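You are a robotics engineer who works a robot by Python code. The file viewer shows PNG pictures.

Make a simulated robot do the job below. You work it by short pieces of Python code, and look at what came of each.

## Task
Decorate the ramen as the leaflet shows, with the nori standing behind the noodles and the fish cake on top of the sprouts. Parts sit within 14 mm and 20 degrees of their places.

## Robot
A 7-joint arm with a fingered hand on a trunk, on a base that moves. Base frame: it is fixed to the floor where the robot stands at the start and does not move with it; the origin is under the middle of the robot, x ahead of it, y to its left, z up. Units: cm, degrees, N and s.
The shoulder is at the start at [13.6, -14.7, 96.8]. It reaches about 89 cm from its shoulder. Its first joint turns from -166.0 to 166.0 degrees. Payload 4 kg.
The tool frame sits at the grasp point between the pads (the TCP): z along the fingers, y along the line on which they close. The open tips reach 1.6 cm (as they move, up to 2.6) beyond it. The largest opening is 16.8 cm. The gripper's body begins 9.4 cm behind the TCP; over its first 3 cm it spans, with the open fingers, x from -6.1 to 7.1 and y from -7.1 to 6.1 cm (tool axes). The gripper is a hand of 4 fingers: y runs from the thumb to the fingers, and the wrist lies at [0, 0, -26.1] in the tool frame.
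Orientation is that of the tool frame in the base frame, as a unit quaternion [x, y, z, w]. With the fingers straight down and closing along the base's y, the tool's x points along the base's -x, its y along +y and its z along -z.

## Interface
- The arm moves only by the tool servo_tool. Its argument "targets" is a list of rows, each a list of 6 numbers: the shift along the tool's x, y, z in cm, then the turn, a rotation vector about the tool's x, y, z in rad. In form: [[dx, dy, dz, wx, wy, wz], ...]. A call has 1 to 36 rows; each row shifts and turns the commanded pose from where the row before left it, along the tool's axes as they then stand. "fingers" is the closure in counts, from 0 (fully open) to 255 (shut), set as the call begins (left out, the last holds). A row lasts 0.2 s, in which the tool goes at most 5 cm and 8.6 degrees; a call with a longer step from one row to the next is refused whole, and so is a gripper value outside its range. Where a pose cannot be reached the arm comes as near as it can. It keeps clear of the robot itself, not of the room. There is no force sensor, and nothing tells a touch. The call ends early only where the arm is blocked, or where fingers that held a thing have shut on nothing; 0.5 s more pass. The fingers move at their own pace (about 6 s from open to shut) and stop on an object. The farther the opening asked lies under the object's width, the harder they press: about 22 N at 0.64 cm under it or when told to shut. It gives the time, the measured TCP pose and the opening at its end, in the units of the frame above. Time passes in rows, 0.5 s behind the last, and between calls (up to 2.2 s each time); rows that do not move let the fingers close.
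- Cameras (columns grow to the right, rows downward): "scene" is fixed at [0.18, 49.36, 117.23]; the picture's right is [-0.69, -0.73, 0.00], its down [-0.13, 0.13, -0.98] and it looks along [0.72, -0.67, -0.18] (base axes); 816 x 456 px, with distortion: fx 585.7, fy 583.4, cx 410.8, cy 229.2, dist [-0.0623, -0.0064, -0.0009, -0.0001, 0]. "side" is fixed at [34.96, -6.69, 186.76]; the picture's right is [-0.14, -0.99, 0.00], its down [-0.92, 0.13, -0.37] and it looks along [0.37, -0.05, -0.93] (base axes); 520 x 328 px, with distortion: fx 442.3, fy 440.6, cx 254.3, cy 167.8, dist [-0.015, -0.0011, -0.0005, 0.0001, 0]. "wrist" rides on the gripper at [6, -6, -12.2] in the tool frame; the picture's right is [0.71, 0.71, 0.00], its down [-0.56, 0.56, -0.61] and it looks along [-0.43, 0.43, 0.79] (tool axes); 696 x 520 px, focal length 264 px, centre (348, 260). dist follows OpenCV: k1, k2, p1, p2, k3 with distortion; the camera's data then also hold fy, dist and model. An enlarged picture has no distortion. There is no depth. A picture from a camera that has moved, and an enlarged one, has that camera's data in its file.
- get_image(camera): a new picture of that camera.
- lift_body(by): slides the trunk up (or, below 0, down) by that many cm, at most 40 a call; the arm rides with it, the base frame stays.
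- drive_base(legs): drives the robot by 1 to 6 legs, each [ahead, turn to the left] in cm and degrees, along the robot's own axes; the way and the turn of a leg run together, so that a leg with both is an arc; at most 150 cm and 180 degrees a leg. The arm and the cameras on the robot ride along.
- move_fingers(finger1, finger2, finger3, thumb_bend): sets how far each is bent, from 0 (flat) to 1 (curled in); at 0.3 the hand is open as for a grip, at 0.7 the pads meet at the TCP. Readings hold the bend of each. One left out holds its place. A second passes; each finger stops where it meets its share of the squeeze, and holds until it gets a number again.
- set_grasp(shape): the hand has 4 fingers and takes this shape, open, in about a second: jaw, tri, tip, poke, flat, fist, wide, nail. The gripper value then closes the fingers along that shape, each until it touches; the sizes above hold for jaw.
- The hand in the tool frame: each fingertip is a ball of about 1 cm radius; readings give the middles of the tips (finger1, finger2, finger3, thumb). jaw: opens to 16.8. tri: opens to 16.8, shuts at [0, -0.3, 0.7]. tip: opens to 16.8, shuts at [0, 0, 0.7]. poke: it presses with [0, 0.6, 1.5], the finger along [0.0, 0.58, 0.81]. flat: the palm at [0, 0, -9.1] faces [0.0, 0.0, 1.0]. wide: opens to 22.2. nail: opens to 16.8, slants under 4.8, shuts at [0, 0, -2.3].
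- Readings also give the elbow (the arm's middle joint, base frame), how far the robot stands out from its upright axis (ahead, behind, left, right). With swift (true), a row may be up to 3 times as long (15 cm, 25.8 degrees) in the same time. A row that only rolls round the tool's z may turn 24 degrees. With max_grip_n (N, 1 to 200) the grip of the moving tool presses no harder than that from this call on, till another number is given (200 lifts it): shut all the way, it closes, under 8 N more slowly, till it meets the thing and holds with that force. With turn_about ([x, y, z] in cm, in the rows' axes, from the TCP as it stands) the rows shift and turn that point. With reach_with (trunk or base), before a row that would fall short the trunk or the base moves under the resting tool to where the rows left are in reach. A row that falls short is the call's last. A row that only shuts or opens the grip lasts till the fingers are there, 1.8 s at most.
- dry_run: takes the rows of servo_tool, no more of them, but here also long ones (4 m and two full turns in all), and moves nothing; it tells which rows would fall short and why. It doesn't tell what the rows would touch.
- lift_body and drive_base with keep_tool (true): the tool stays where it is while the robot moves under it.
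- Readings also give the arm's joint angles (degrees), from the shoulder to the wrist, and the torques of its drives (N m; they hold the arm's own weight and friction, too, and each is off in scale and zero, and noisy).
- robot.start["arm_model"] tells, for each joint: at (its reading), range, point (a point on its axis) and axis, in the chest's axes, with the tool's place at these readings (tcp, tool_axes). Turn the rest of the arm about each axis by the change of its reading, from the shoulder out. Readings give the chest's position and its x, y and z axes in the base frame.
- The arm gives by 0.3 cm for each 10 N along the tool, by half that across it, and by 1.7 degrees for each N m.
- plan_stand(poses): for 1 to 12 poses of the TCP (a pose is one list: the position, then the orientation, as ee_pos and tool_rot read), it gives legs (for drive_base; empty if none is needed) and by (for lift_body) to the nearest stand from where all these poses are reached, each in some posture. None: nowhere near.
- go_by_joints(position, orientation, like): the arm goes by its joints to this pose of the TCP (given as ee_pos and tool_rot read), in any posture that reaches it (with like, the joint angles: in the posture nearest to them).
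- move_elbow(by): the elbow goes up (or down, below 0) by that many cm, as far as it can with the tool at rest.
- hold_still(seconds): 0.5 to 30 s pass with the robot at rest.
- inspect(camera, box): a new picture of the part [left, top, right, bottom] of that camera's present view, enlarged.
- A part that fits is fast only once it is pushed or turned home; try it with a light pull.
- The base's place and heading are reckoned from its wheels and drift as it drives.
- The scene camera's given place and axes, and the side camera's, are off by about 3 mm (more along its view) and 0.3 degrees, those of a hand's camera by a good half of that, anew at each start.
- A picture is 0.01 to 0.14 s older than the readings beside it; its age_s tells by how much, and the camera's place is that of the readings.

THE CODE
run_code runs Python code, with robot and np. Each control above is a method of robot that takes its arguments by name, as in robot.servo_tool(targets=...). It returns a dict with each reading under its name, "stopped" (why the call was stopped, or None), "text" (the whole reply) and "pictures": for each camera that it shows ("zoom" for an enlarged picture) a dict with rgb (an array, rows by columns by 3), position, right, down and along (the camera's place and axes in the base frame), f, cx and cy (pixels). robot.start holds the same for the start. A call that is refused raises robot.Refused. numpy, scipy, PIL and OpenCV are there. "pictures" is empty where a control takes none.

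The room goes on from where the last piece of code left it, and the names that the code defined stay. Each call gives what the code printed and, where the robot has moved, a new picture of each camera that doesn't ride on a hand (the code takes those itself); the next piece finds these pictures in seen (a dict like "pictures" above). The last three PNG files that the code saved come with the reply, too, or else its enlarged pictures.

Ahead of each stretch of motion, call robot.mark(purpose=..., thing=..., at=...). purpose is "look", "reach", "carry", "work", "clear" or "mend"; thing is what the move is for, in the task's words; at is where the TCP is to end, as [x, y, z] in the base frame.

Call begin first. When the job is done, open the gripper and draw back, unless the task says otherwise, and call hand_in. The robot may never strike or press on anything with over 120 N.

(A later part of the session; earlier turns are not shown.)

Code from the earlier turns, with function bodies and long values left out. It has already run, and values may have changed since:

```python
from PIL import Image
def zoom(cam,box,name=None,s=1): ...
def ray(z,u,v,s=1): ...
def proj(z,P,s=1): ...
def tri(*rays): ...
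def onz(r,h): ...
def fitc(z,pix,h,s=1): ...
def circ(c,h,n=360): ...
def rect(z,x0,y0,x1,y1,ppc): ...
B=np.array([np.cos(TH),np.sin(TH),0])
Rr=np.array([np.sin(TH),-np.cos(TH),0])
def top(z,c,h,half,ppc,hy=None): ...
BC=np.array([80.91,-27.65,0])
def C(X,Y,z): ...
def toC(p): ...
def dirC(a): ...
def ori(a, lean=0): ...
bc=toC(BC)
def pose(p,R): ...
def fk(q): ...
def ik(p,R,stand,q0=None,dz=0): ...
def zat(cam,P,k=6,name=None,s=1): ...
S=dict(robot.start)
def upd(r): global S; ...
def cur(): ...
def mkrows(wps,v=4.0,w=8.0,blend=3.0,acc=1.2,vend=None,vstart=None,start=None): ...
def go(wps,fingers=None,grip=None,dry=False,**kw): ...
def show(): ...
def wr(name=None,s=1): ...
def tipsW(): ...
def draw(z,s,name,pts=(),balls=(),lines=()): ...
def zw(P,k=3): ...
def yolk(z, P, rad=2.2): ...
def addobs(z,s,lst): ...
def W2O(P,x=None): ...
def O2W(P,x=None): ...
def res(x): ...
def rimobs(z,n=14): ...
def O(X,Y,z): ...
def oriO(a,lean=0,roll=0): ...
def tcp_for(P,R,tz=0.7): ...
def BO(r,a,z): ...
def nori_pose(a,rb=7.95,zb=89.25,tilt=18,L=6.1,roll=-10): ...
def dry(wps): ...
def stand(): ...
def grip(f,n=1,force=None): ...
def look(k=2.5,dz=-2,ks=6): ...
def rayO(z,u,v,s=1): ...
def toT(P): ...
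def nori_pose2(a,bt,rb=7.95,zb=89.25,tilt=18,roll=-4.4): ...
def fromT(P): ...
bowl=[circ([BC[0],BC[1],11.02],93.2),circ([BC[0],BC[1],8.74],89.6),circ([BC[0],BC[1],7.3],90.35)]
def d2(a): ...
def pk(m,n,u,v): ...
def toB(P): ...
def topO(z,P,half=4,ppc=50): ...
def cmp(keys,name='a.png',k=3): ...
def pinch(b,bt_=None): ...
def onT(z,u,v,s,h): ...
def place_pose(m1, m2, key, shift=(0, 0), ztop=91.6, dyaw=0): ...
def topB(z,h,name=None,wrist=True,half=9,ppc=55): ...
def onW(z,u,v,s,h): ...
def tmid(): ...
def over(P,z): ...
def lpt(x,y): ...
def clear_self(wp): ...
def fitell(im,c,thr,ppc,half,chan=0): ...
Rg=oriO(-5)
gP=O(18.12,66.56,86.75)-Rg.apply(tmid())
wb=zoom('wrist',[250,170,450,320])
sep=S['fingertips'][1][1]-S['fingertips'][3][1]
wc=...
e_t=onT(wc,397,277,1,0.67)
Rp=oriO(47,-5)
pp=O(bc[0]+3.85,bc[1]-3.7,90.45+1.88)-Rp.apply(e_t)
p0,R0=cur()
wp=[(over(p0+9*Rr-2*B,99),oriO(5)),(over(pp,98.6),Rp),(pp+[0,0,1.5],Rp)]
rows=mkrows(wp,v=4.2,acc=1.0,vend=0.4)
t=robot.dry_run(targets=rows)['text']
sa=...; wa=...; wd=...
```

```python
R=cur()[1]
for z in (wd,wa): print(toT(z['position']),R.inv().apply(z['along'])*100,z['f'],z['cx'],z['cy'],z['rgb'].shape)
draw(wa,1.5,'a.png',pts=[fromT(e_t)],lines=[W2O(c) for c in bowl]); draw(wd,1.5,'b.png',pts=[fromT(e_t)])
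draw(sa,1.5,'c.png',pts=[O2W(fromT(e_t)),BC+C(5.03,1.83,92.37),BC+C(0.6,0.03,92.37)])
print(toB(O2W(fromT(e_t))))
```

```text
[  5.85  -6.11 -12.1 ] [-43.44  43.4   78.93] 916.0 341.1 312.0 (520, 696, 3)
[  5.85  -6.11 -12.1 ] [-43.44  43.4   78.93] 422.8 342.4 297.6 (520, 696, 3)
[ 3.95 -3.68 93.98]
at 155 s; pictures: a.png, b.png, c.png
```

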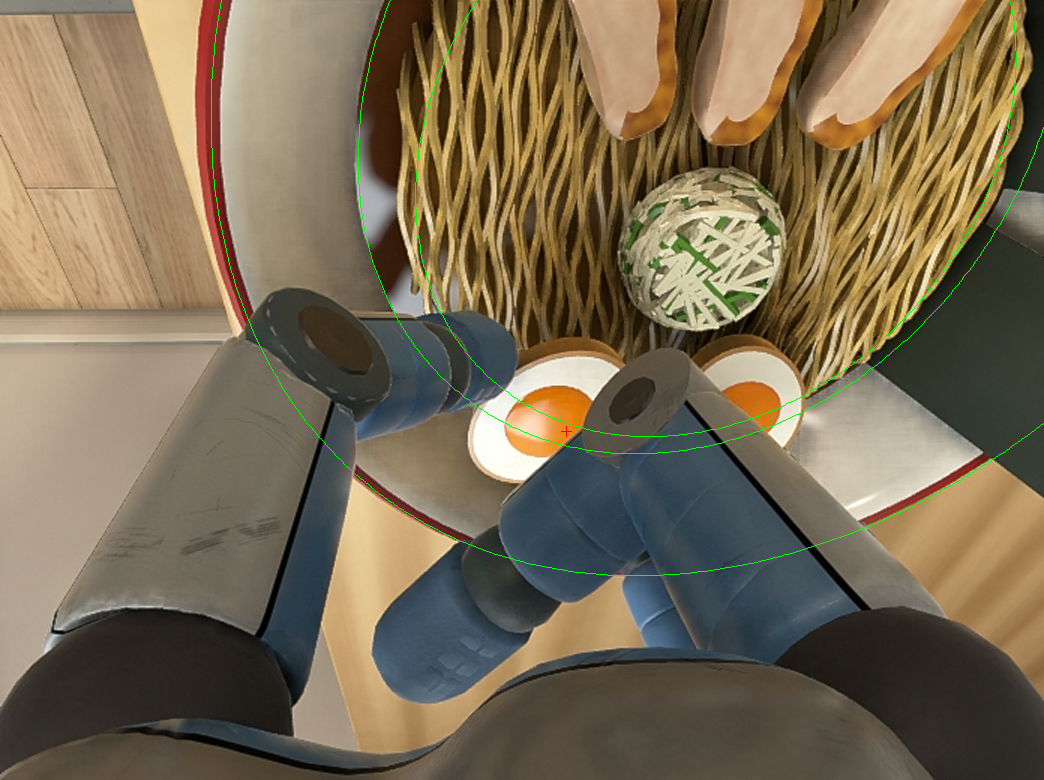

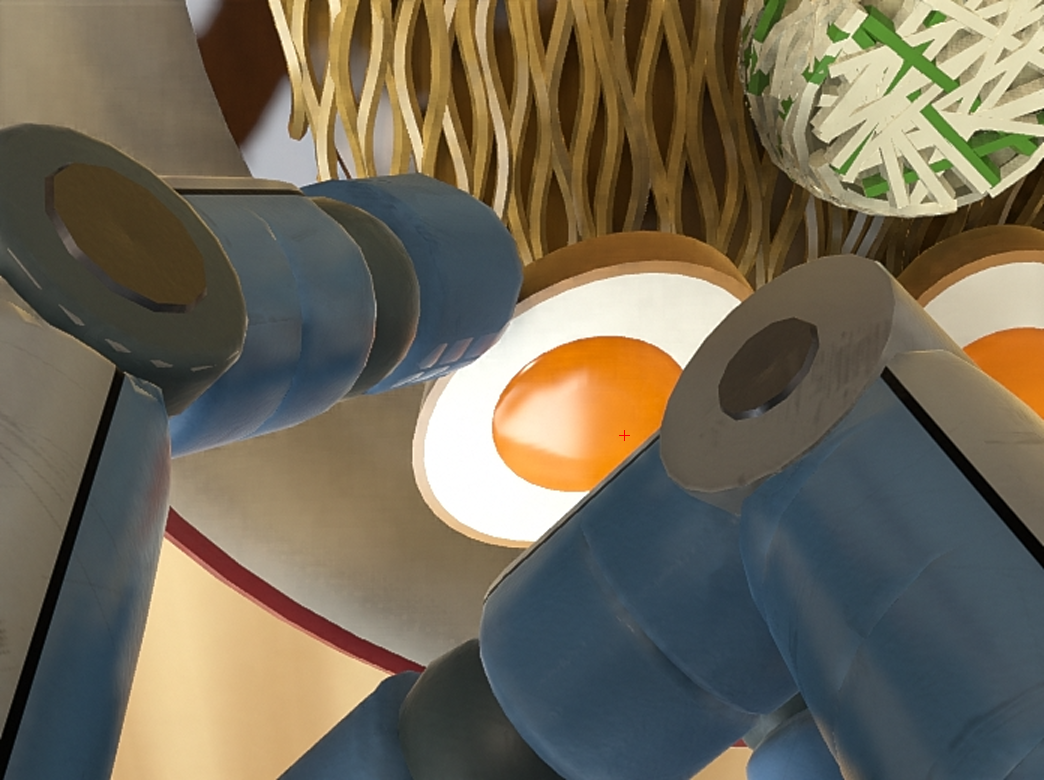

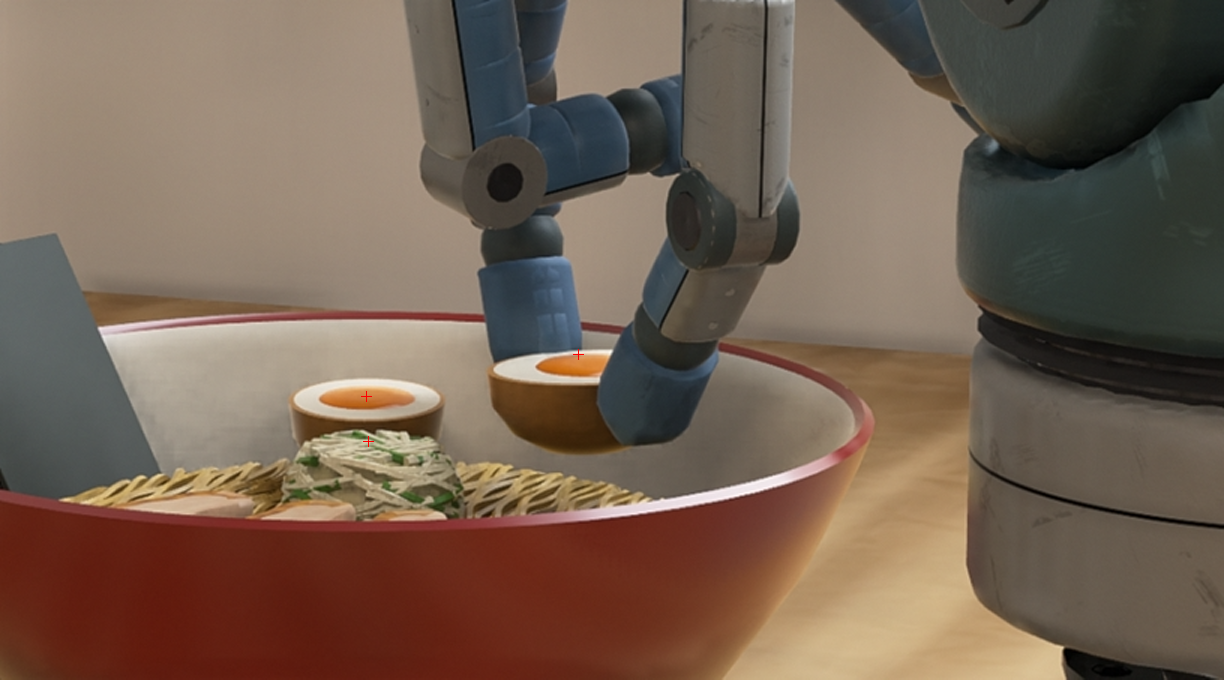

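```python
p0,R0=cur(); pp=p0+0.05*Rr+0.2*B+[0,0,-1.55]
go([(pp,R0)],v=0.6,acc=0.25); show()
wd=zoom('wrist',[250,170,450,320])
robot.mark(purpose='clear',thing='egg half',at=[float(x) for x in pp+[0,0,5.2]])
upd(robot.move_fingers(thumb_bend=0.61)); show()
we=zoom('wrist',[250,170,450,320]); Image.fromarray(np.hstack([wd['rgb'],we['rgb']])).save('a.png')
wa=zw(fromT([0,0,1]),1.6); topB(wa,92.35,'c.png')
sa=zat('scene',O2W(fromT([0,0,0])),6); draw(sa,1.5,'b.png',balls=O2W(tipsW()),pts=[BC+C(3.88,-3.6,92.35)]);
```

```text
t 155.8 C [62.93 57.71 93.37] yaz 45.9 z [ 0.06  0.06 -1.  ] gap 5.1 bend [1.0, 0.56, 0.0, 0.69] 
 tips [[-2.44, 0.07, -5.16], [-0.01, 3.75, 1.03], [-13.16, 0.03, -2.03], [0.0, -1.35, 0.78]] 
 q [-23.3, 79.4, 12.0, 118.1, -1.3, 44.9, -9.8] tau [-1.64, -0.46, -8.93, -5.38, -0.14, -0.15, -0.04] chest [31.6, -30.83, 110.26]
t 157.0 C [62.84 57.82 93.39] yaz 46.1 z [ 0.06  0.06 -1.  ] gap 5.24 bend [1.0, 0.56, 0.0, 0.66] 
 tips [[-2.44, 0.07, -5.16], [-0.01, 3.75, 1.03], [-13.16, 0.03, -2.03], [-0.03, -1.96, 0.8]] 
 q [-23.4, 79.4, 12.1, 118.2, -1.3, 44.7, -9.8] tau [-0.86, -0.11, -10.31, -6.41, -0.01, -0.01, -0.02] chest [31.62, -30.83, 110.26]
at 157 s; pictures: scene, side, a.png, c.png, b.png
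```

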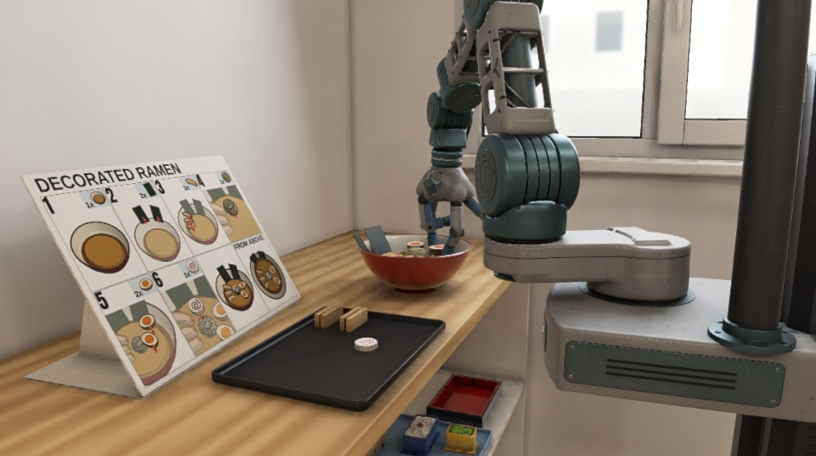

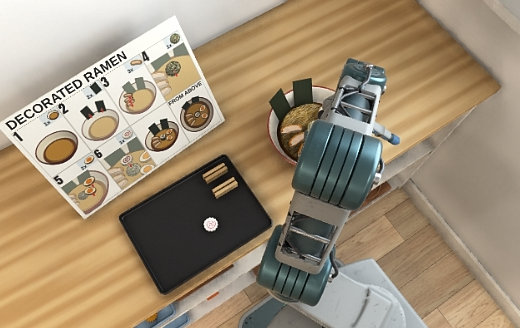

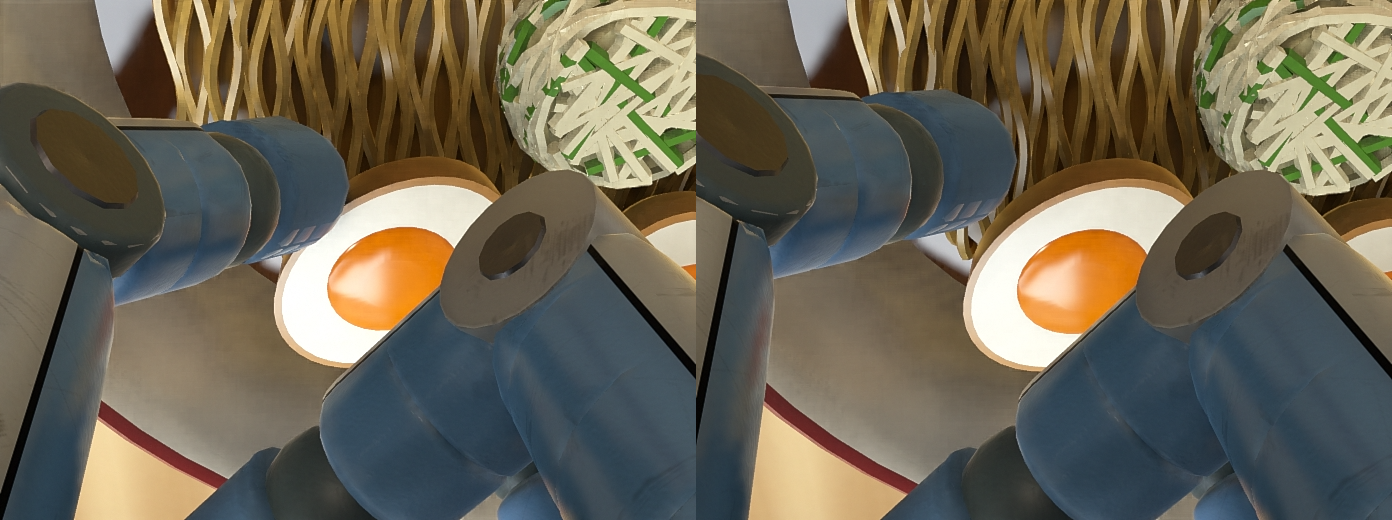

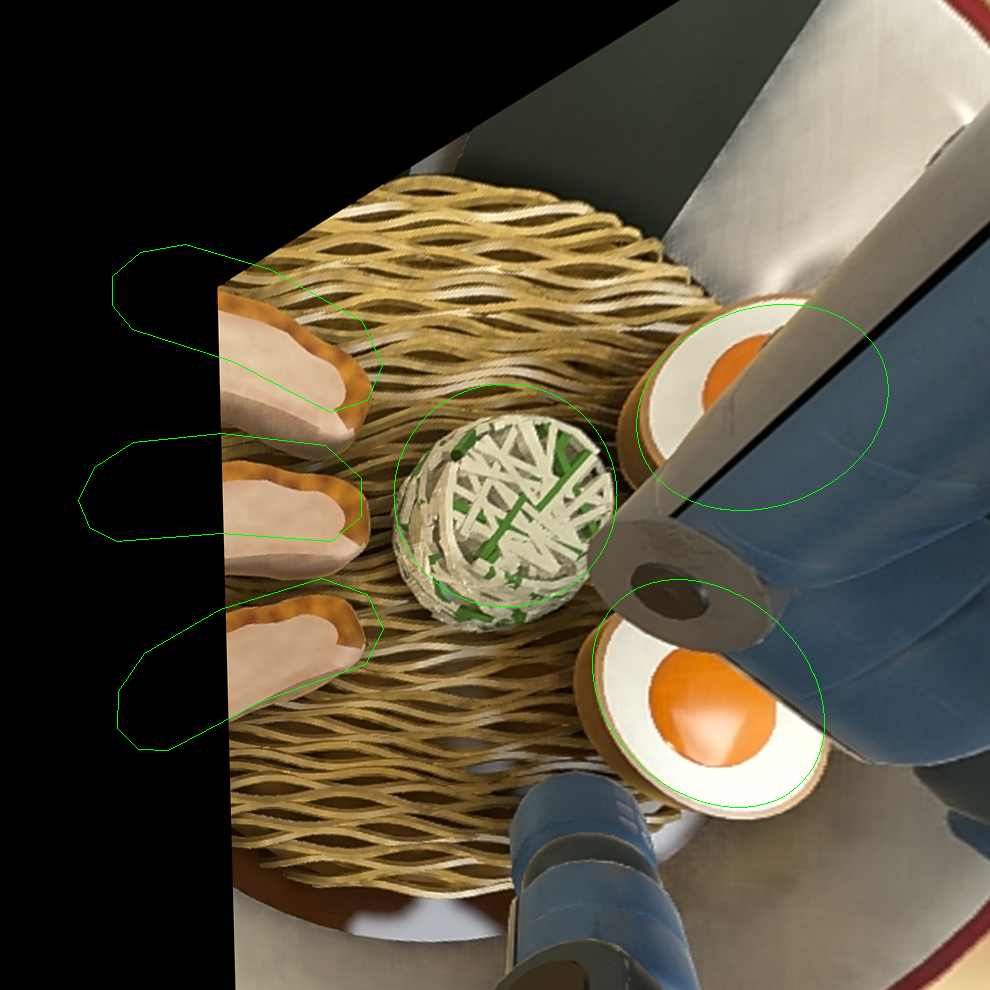

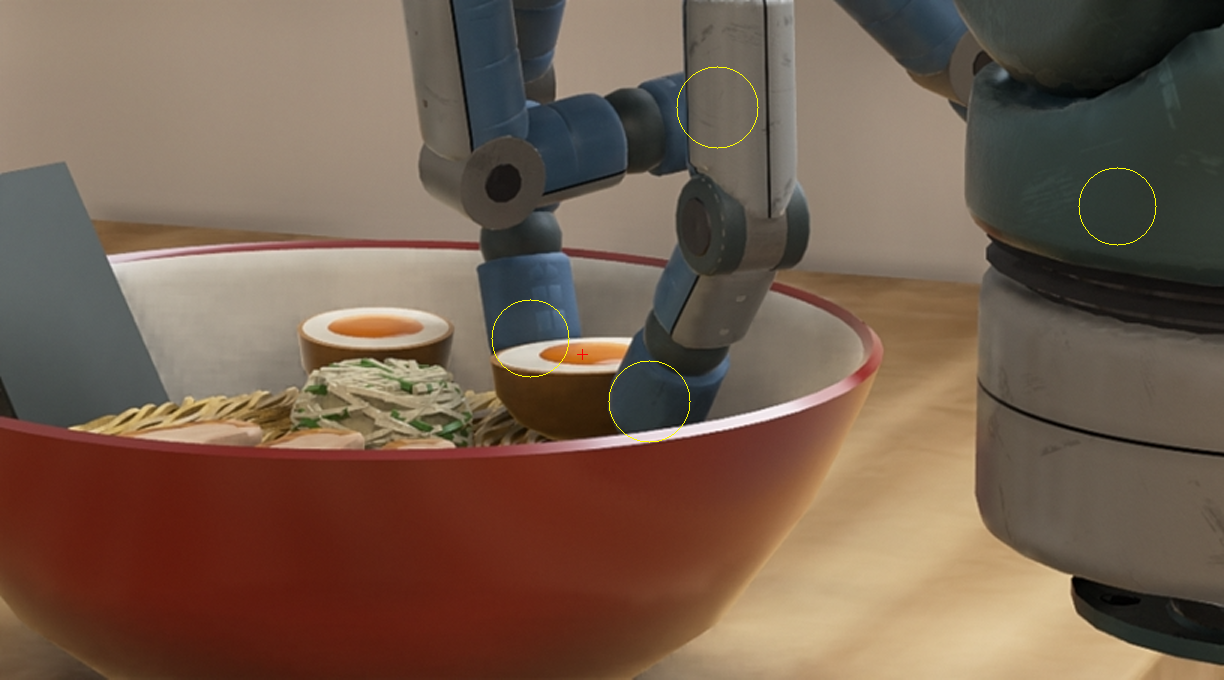

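```python
Rg=oriO(27.7); gP=O(26.6,56.62,86.1)-Rg.apply([0,0.0,0.75])
p0,R0=cur()
wp=[(p0+0.35*dirC(47)+[0,0,0.25],R0),(over(p0+0.35*dirC(47),98.6),R0),(over(gP+5*Rr+2*B,96.5),Rg),(gP+[0,0,1.6],Rg)]
rows=mkrows(wp+[(gP,Rg)]); t=robot.dry_run(targets=rows)['text']; print(len(rows),t); clear_self(wp)
```

```text
15 every row is in reach
fingertips at the last pose, as now bent (base frame): [[62.0, -2.7, 92.6], [66.4, -3.1, 86.3], [55.4, -11.1, 89.4], [61.9, 0.4, 86.6]]
[(40.0, 96), (39.9, 97), (39.4, 100), (37.0, 100), (34.2, 100), (31.5, 99), (28.9, 99), (26.5, 99), (24.2, 99), (22.1, 98), (20.5, 98), (19.5, 95), (18.8, 93), (18.3, 91), (18.2, 90)] [-62.  66.  10. 132.  -0.  38.  61.]
at 157 s; pictures: scene, side
```

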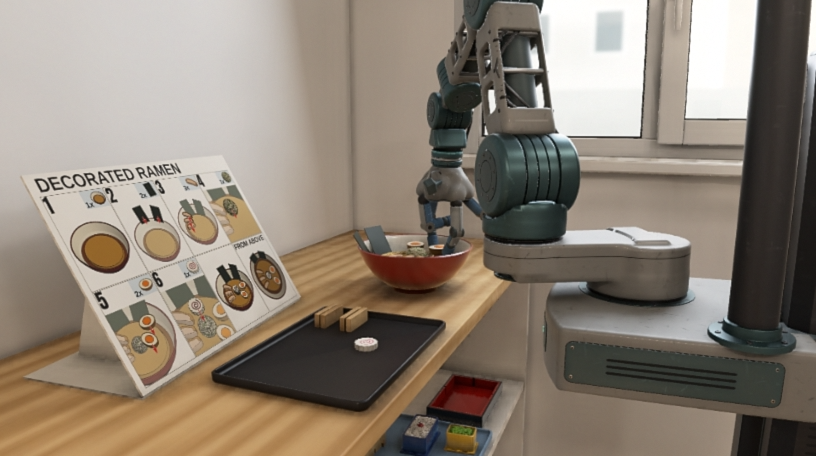

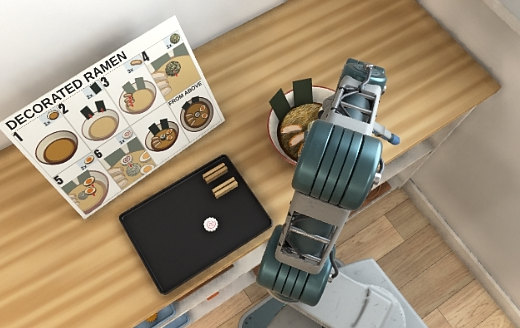

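```python
robot.mark(purpose='reach',thing='fish cake',at=[float(x) for x in gP])
go(wp,v=4.2,acc=1.0,vstart=0.25,vend=0.5); show()
pinch(0.608); show()
cmp(['fish'])
sa=zat('scene',O2W(fromT([0,0,1])),6); draw(sa,1.5,'b.png',balls=O2W(tipsW()))
ta=zat('side',BC+[0,0,91.5],4); topB(ta,92.35,'c.png',False);
```

```text
t 161.9 C [27.27 57.38 89.  ] yaz 27.3 z [ 0.  0. -1.] gap 5.44 bend [1.0, 0.56, 0.0, 0.61] 
 tips [[-2.44, 0.07, -5.16], [-0.01, 3.75, 1.03], [-13.16, 0.03, -2.03], [0.05, -2.89, 0.58]] 
 q [-59.6, 62.1, 8.3, 134.6, 0.1, 37.0, 61.5] tau [-1.12, 0.35, -8.15, -5.15, -0.02, 0.03, -0.07] chest [31.61, -30.82, 110.26]
163.2 [1.0, 0.59, 0.0, 0.6] [[-2.44, 0.07, -5.16], [0.01, 3.14, 0.74], [-13.16, 0.03, -2.03], [-0.04, -3.01, 0.71]]
t 163.2 C [27.27 57.4  89.01] yaz 27.3 z [ 0.  0. -1.] gap 5.51 bend [1.0, 0.59, 0.0, 0.6] 
 tips [[-2.44, 0.07, -5.16], [0.01, 3.14, 0.74], [-13.16, 0.03, -2.03], [-0.04, -3.01, 0.71]] 
 q [-59.6, 62.1, 8.2, 134.7, 0.1, 37.0, 61.5] tau [-0.33, -0.33, -8.44, -5.39, 0.0, 0.11, -0.11] chest [31.61, -30.82, 110.26]
at 163 s; pictures: scene, side, a.png, b.png, c.png
```

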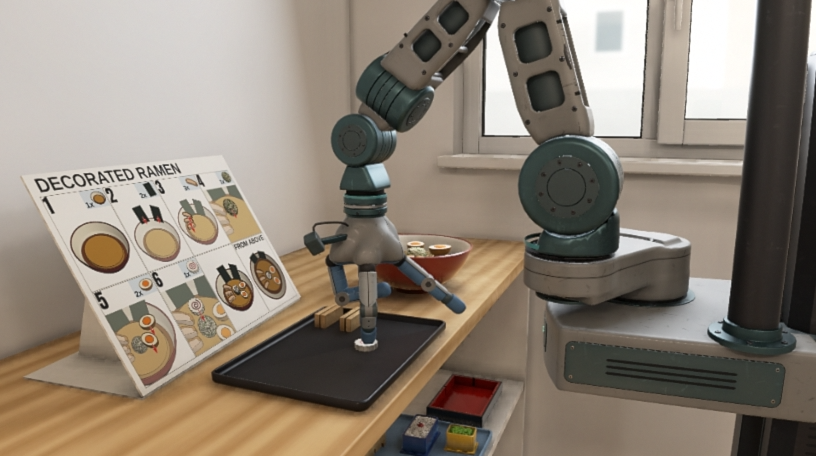

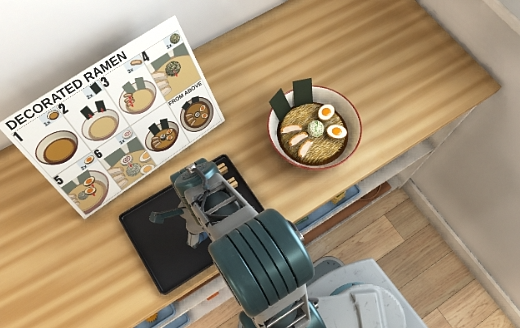

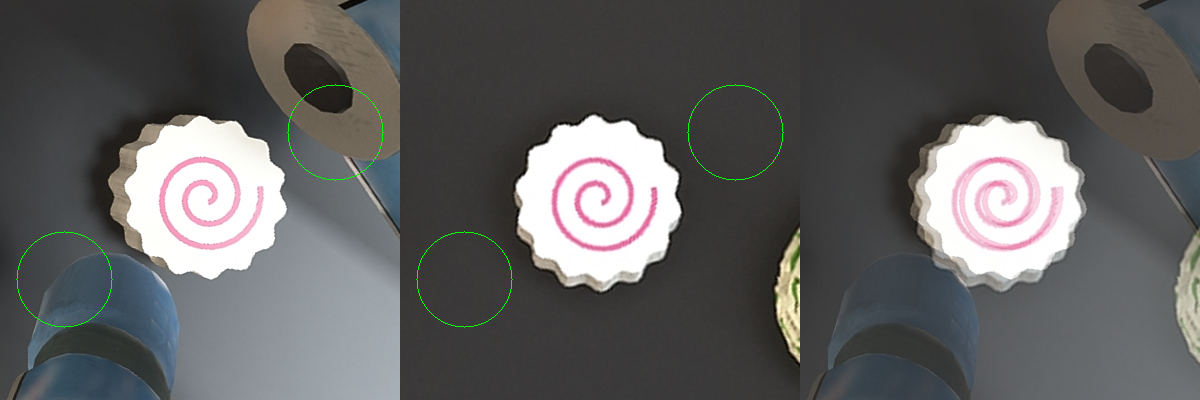

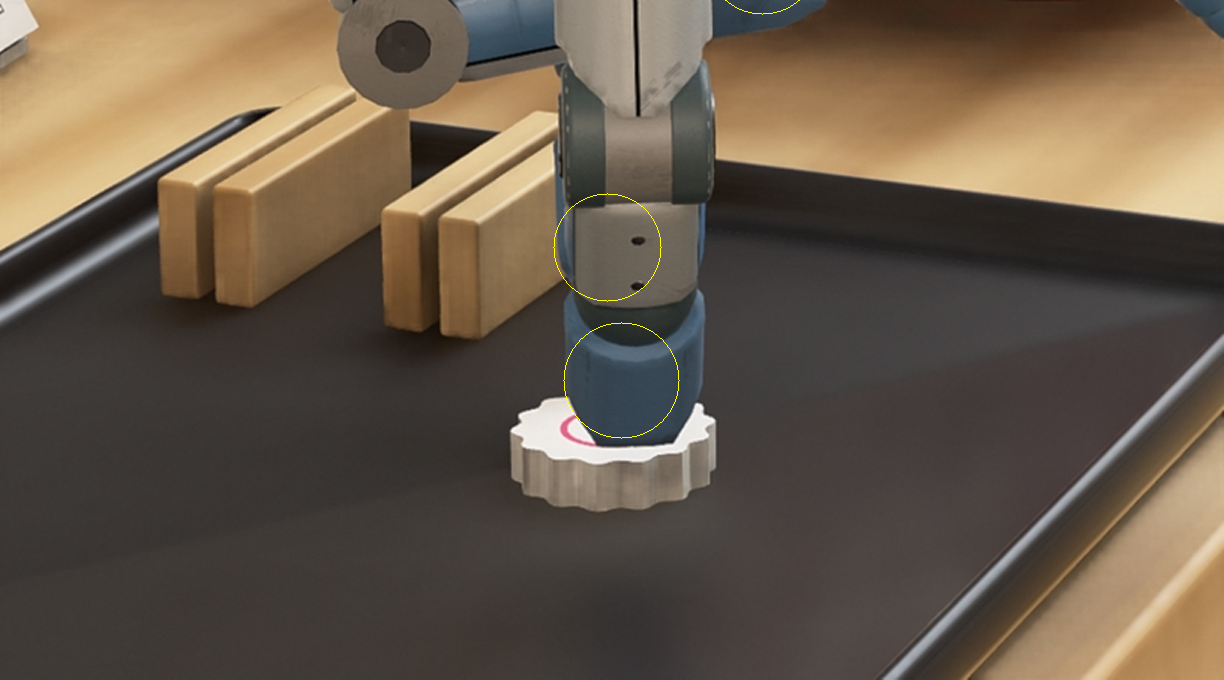

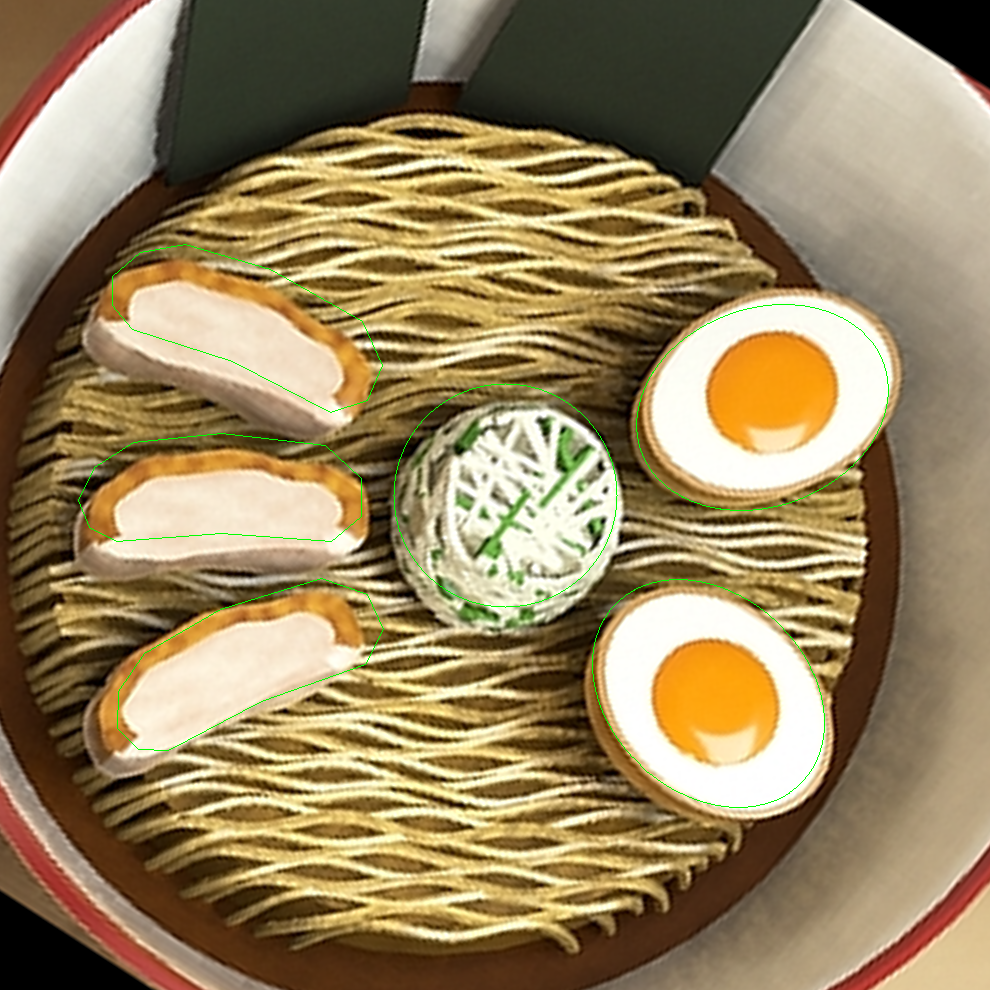

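```python
p0,R0=cur(); gP=over(p0+R0.apply([0.18,0.1,0]),87.3)
go([(gP,R0)],v=0.8,acc=0.3); show()
sa0=zat('scene',O2W(fromT([0,0,0])),6); draw(sa0,1.5,'c.png',balls=O2W(tipsW()))
pinch(0.69,0.71)
upd(robot.servo_tool(targets=[[0]*6]*3)); show()
cmp(['fish'])
sa=zat('scene',O2W(fromT([0,0,0])),6); draw(sa,1.5,'b.png',balls=O2W(tipsW()));
```

```text
t 164.5 C [27.3  57.47 87.18] yaz 27.3 z [ 0.  0. -1.] gap 5.51 bend [1.0, 0.6, 0.0, 0.6] 
 tips [[-2.44, 0.07, -5.16], [0.05, 3.1, 0.77], [-13.16, 0.03, -2.03], [-0.04, -3.01, 0.71]] 
 q [-59.3, 61.7, 11.3, 135.1, 0.1, 33.5, 61.6] tau [-0.41, -0.48, -8.32, -5.18, -0.02, 0.03, 0.0] chest [31.61, -30.82, 110.26]
165.8 [1.0, 0.62, 0.0, 0.64] [[-2.44, 0.07, -5.16], [0.03, 2.56, 0.92], [-13.16, 0.03, -2.03], [0.05, -2.53, 0.93]]
t 166.6 C [27.34 57.4  87.37] yaz 27.3 z [-0.  0. -1.] gap 5.43 bend [1.0, 0.63, 0.0, 0.64] 
 tips [[-2.44, 0.07, -5.16], [0.03, 2.36, 0.86], [-13.16, 0.03, -2.03], [0.05, -2.53, 0.93]] 
 q [-59.2, 61.7, 11.2, 135.1, -0.1, 33.7, 61.6] tau [-0.85, 0.08, -8.25, -4.79, 0.24, 0.09, -0.07] chest [31.6, -30.83, 110.26]
at 167 s; pictures: scene, side, c.png, a.png, b.png
```

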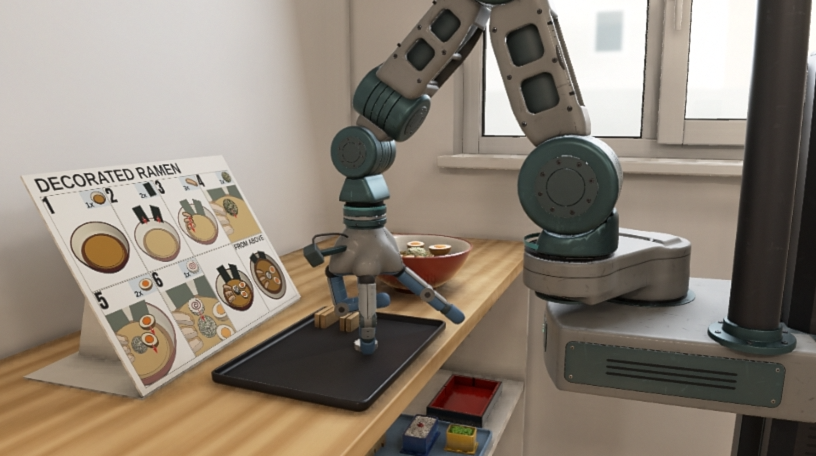

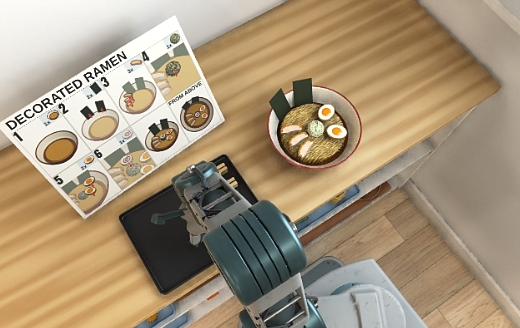

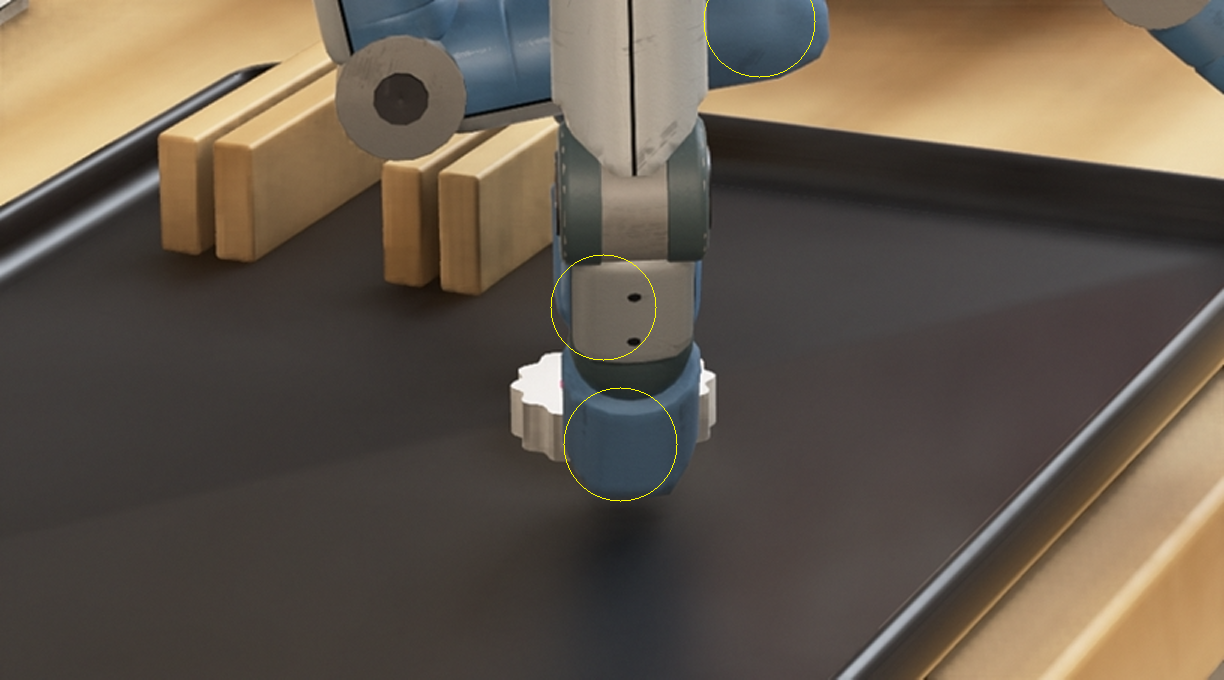

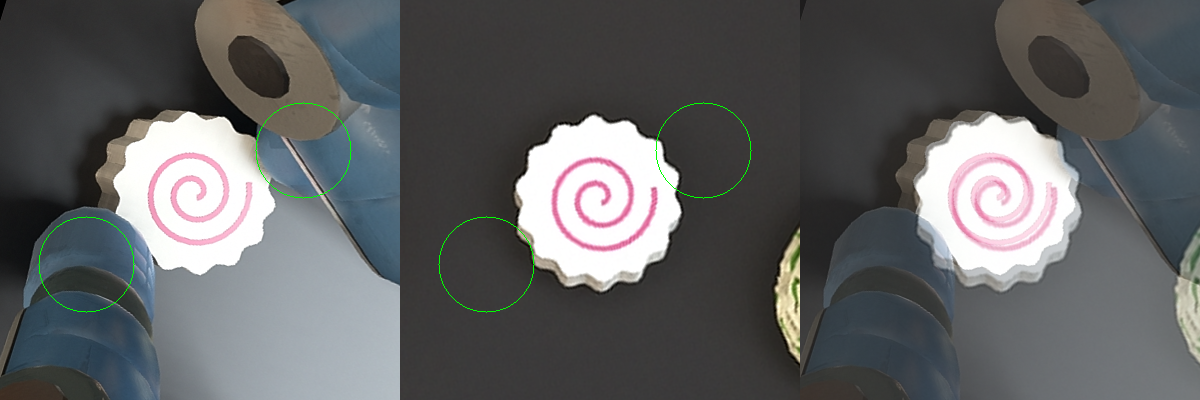

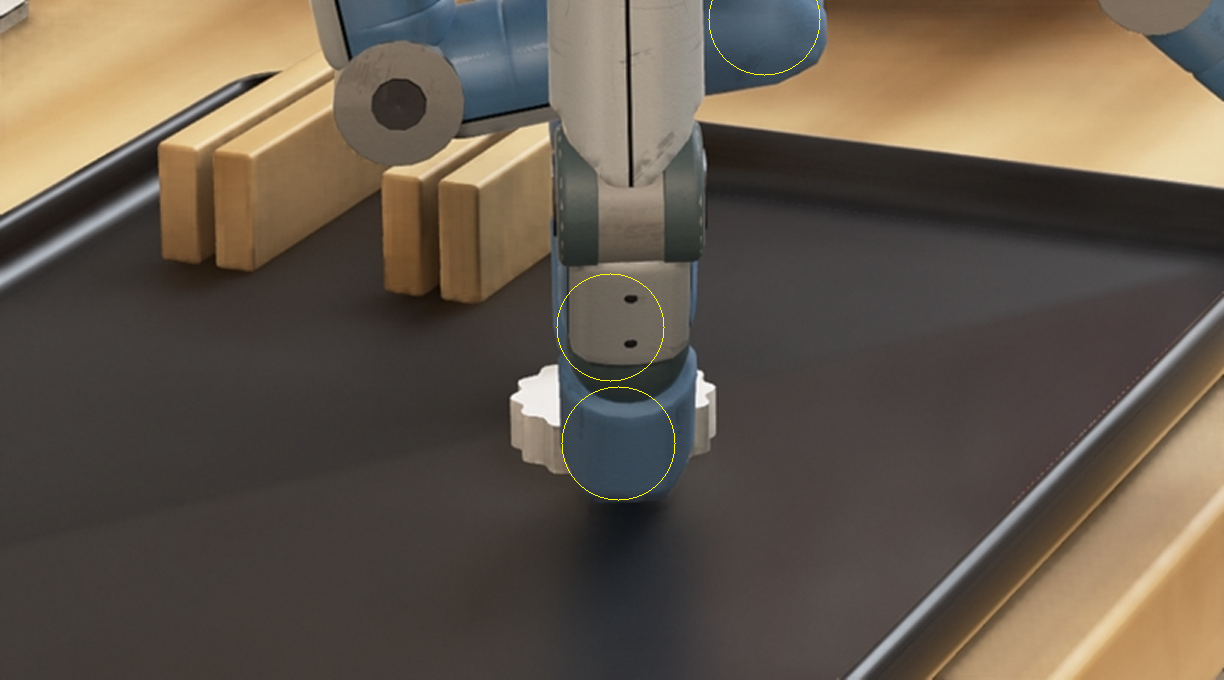

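```python
robot.mark(purpose='carry',thing='fish cake',at=[float(x) for x in O(bc[0]+0.5,bc[1],94.3)])
wb=zoom('wrist',[250,170,450,320]); p0,R0=cur(); print(toT(O(26.6,56.6,85.0)))
go([(p0+[0,0,2],R0)],v=0.8,acc=0.5,vstart=0.25); show()
wc=zoom('wrist',[250,170,450,320])
Image.fromarray(np.hstack([wb['rgb'],wc['rgb']])).save('a.png')
sa=zat('scene',O2W(fromT([0,0,0])),6); draw(sa,1.5,'b.png',balls=O2W(tipsW()));
```

```text
[0.09 0.1  1.86]
t 168.0 C [27.42 57.5  89.36] yaz 27.3 z [ 0.  0. -1.] gap 5.5 bend [1.0, 0.63, 0.0, 0.66] 
 tips [[-2.44, 0.07, -5.16], [0.03, 2.36, 0.86], [-13.16, 0.03, -2.03], [-0.01, -2.41, 0.85]] 
 q [-59.1, 61.7, 7.6, 134.4, 0.1, 37.9, 61.4] tau [-0.24, -0.62, -7.9, -5.26, 0.09, 0.16, -0.05] chest [31.62, -30.82, 110.26]
at 168 s; pictures: scene, side, a.png, b.png
```

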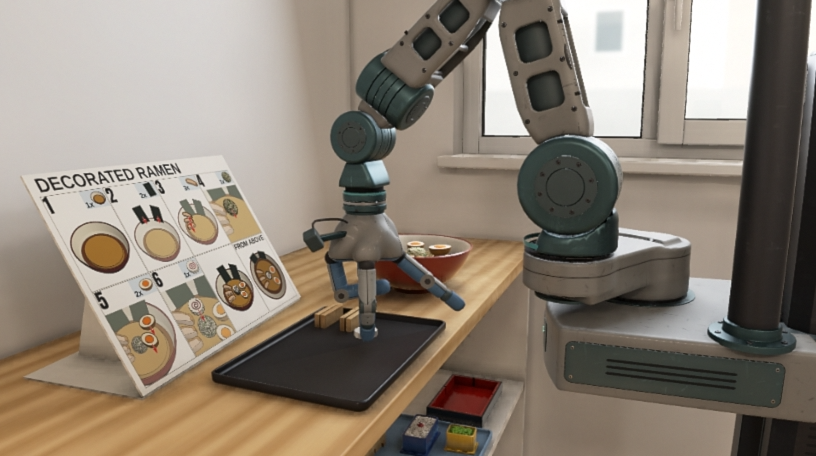

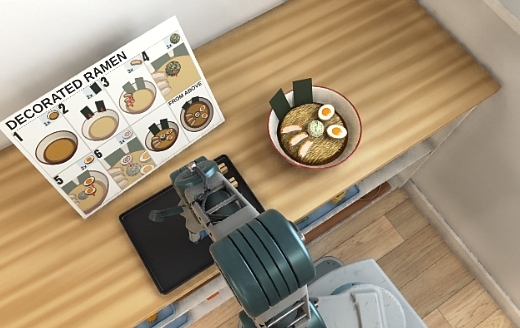

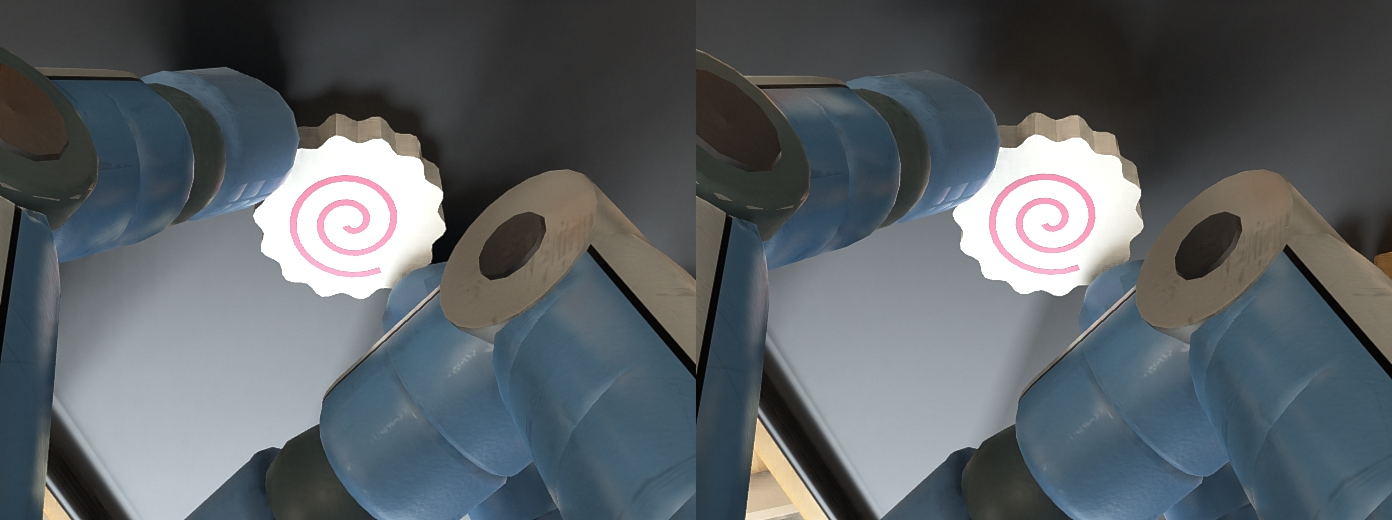

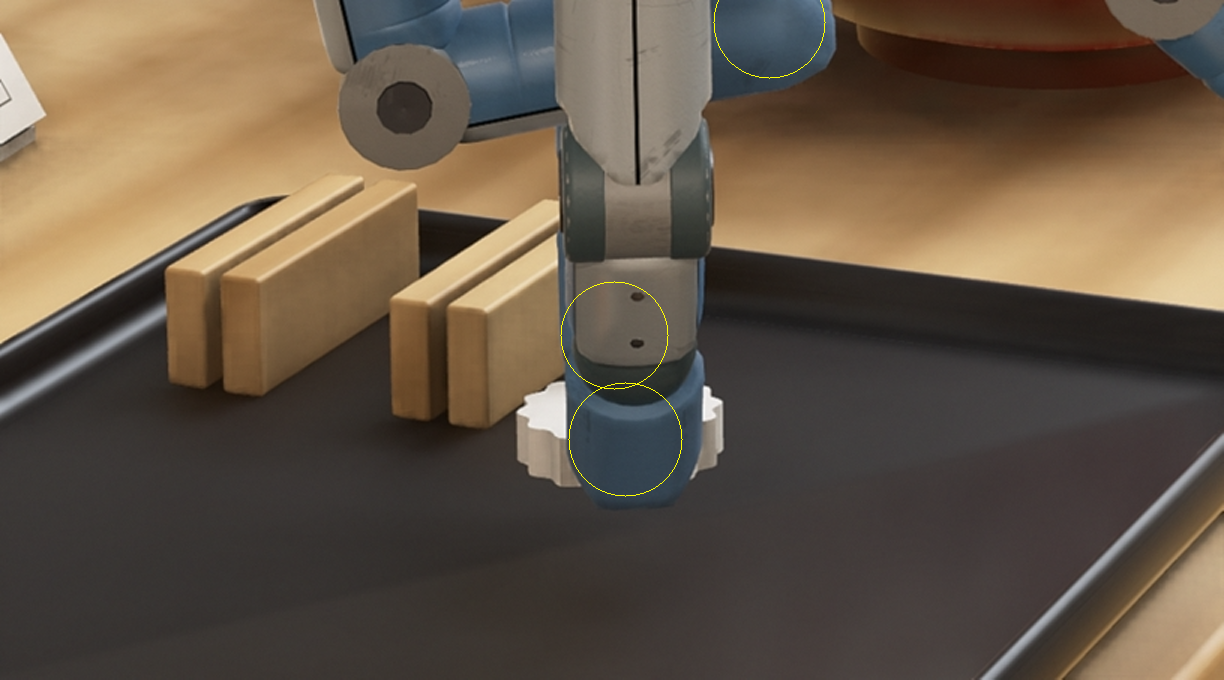

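```python
f_t=np.array([0.15,0,1.95])
Rp=oriO(85); pp=O(bc[0]+0.5,bc[1],92.45)-Rp.apply(f_t); print(toC(pp))
p0,R0=cur()
wp=[(p0+[0,0,3],R0),(over(p0+10*Rr+3*B,98.3),oriO(50)),(over(pp,98.3),Rp),(pp+[0,0,0.8],Rp)]
rows=mkrows(wp,v=3.5,acc=0.8,vend=0.3); t=robot.dry_run(targets=rows)['text']; print(len(rows),t); clear_self(wp)
if t.startswith('every row'):
    go(wp,v=3.5,acc=0.8,vend=0.3); show()
    wd=zoom('wrist',[250,170,450,320]); Image.fromarray(np.hstack([wc['rgb'],wd['rgb']])).save('a.png')
    wa=zw(fromT([0,0,1]),1.6)
    topB(wa,O2W(fromT([0,0,1.05]))[2],'c.png')
    sa=zat('scene',O2W(fromT([0,0,1])),6); draw(sa,1.5,'b.png',pts=[O2W(fromT(f_t)),BC+C(0.6,0.03,92.45)]);
```

```text
[60.54 62.36 94.87]
20 every row is in reach
fingertips at the last pose, as now bent (base frame): [[82.8, -31.1, 100.6], [84.1, -28.1, 94.5], [86.2, -41.2, 97.4], [79.7, -29.6, 94.5]]
[(17.2, 92), (17.3, 93), (18.8, 95), (21.4, 97), (24.4, 99), (27.4, 100), (30.3, 100), (33.3, 100), (36.2, 100), (39.2, 100), (42.0, 100), (44.0, 99), (44.2, 98), (44.3, 97)] [-16.  62.  12. 112.  -0.  55. -39.]
t 172.2 C [60.64 62.42 95.36] yaz 84.2 z [-0.   -0.01 -1.  ] gap 5.5 bend [1.0, 0.63, 0.0, 0.66] 
 tips [[-2.44, 0.07, -5.16], [0.01, 2.41, 0.9], [-13.16, 0.03, -2.03], [-0.04, -2.31, 0.88]] 
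 q [-17.9, 63.8, 14.0, 110.8, 0.4, 55.5, -39.1] tau [-0.47, -0.17, -10.78, -6.69, 0.05, 0.05, -0.04] chest [31.63, -30.83, 110.29]
at 172 s; pictures: scene, side, a.png, c.png, b.png
```

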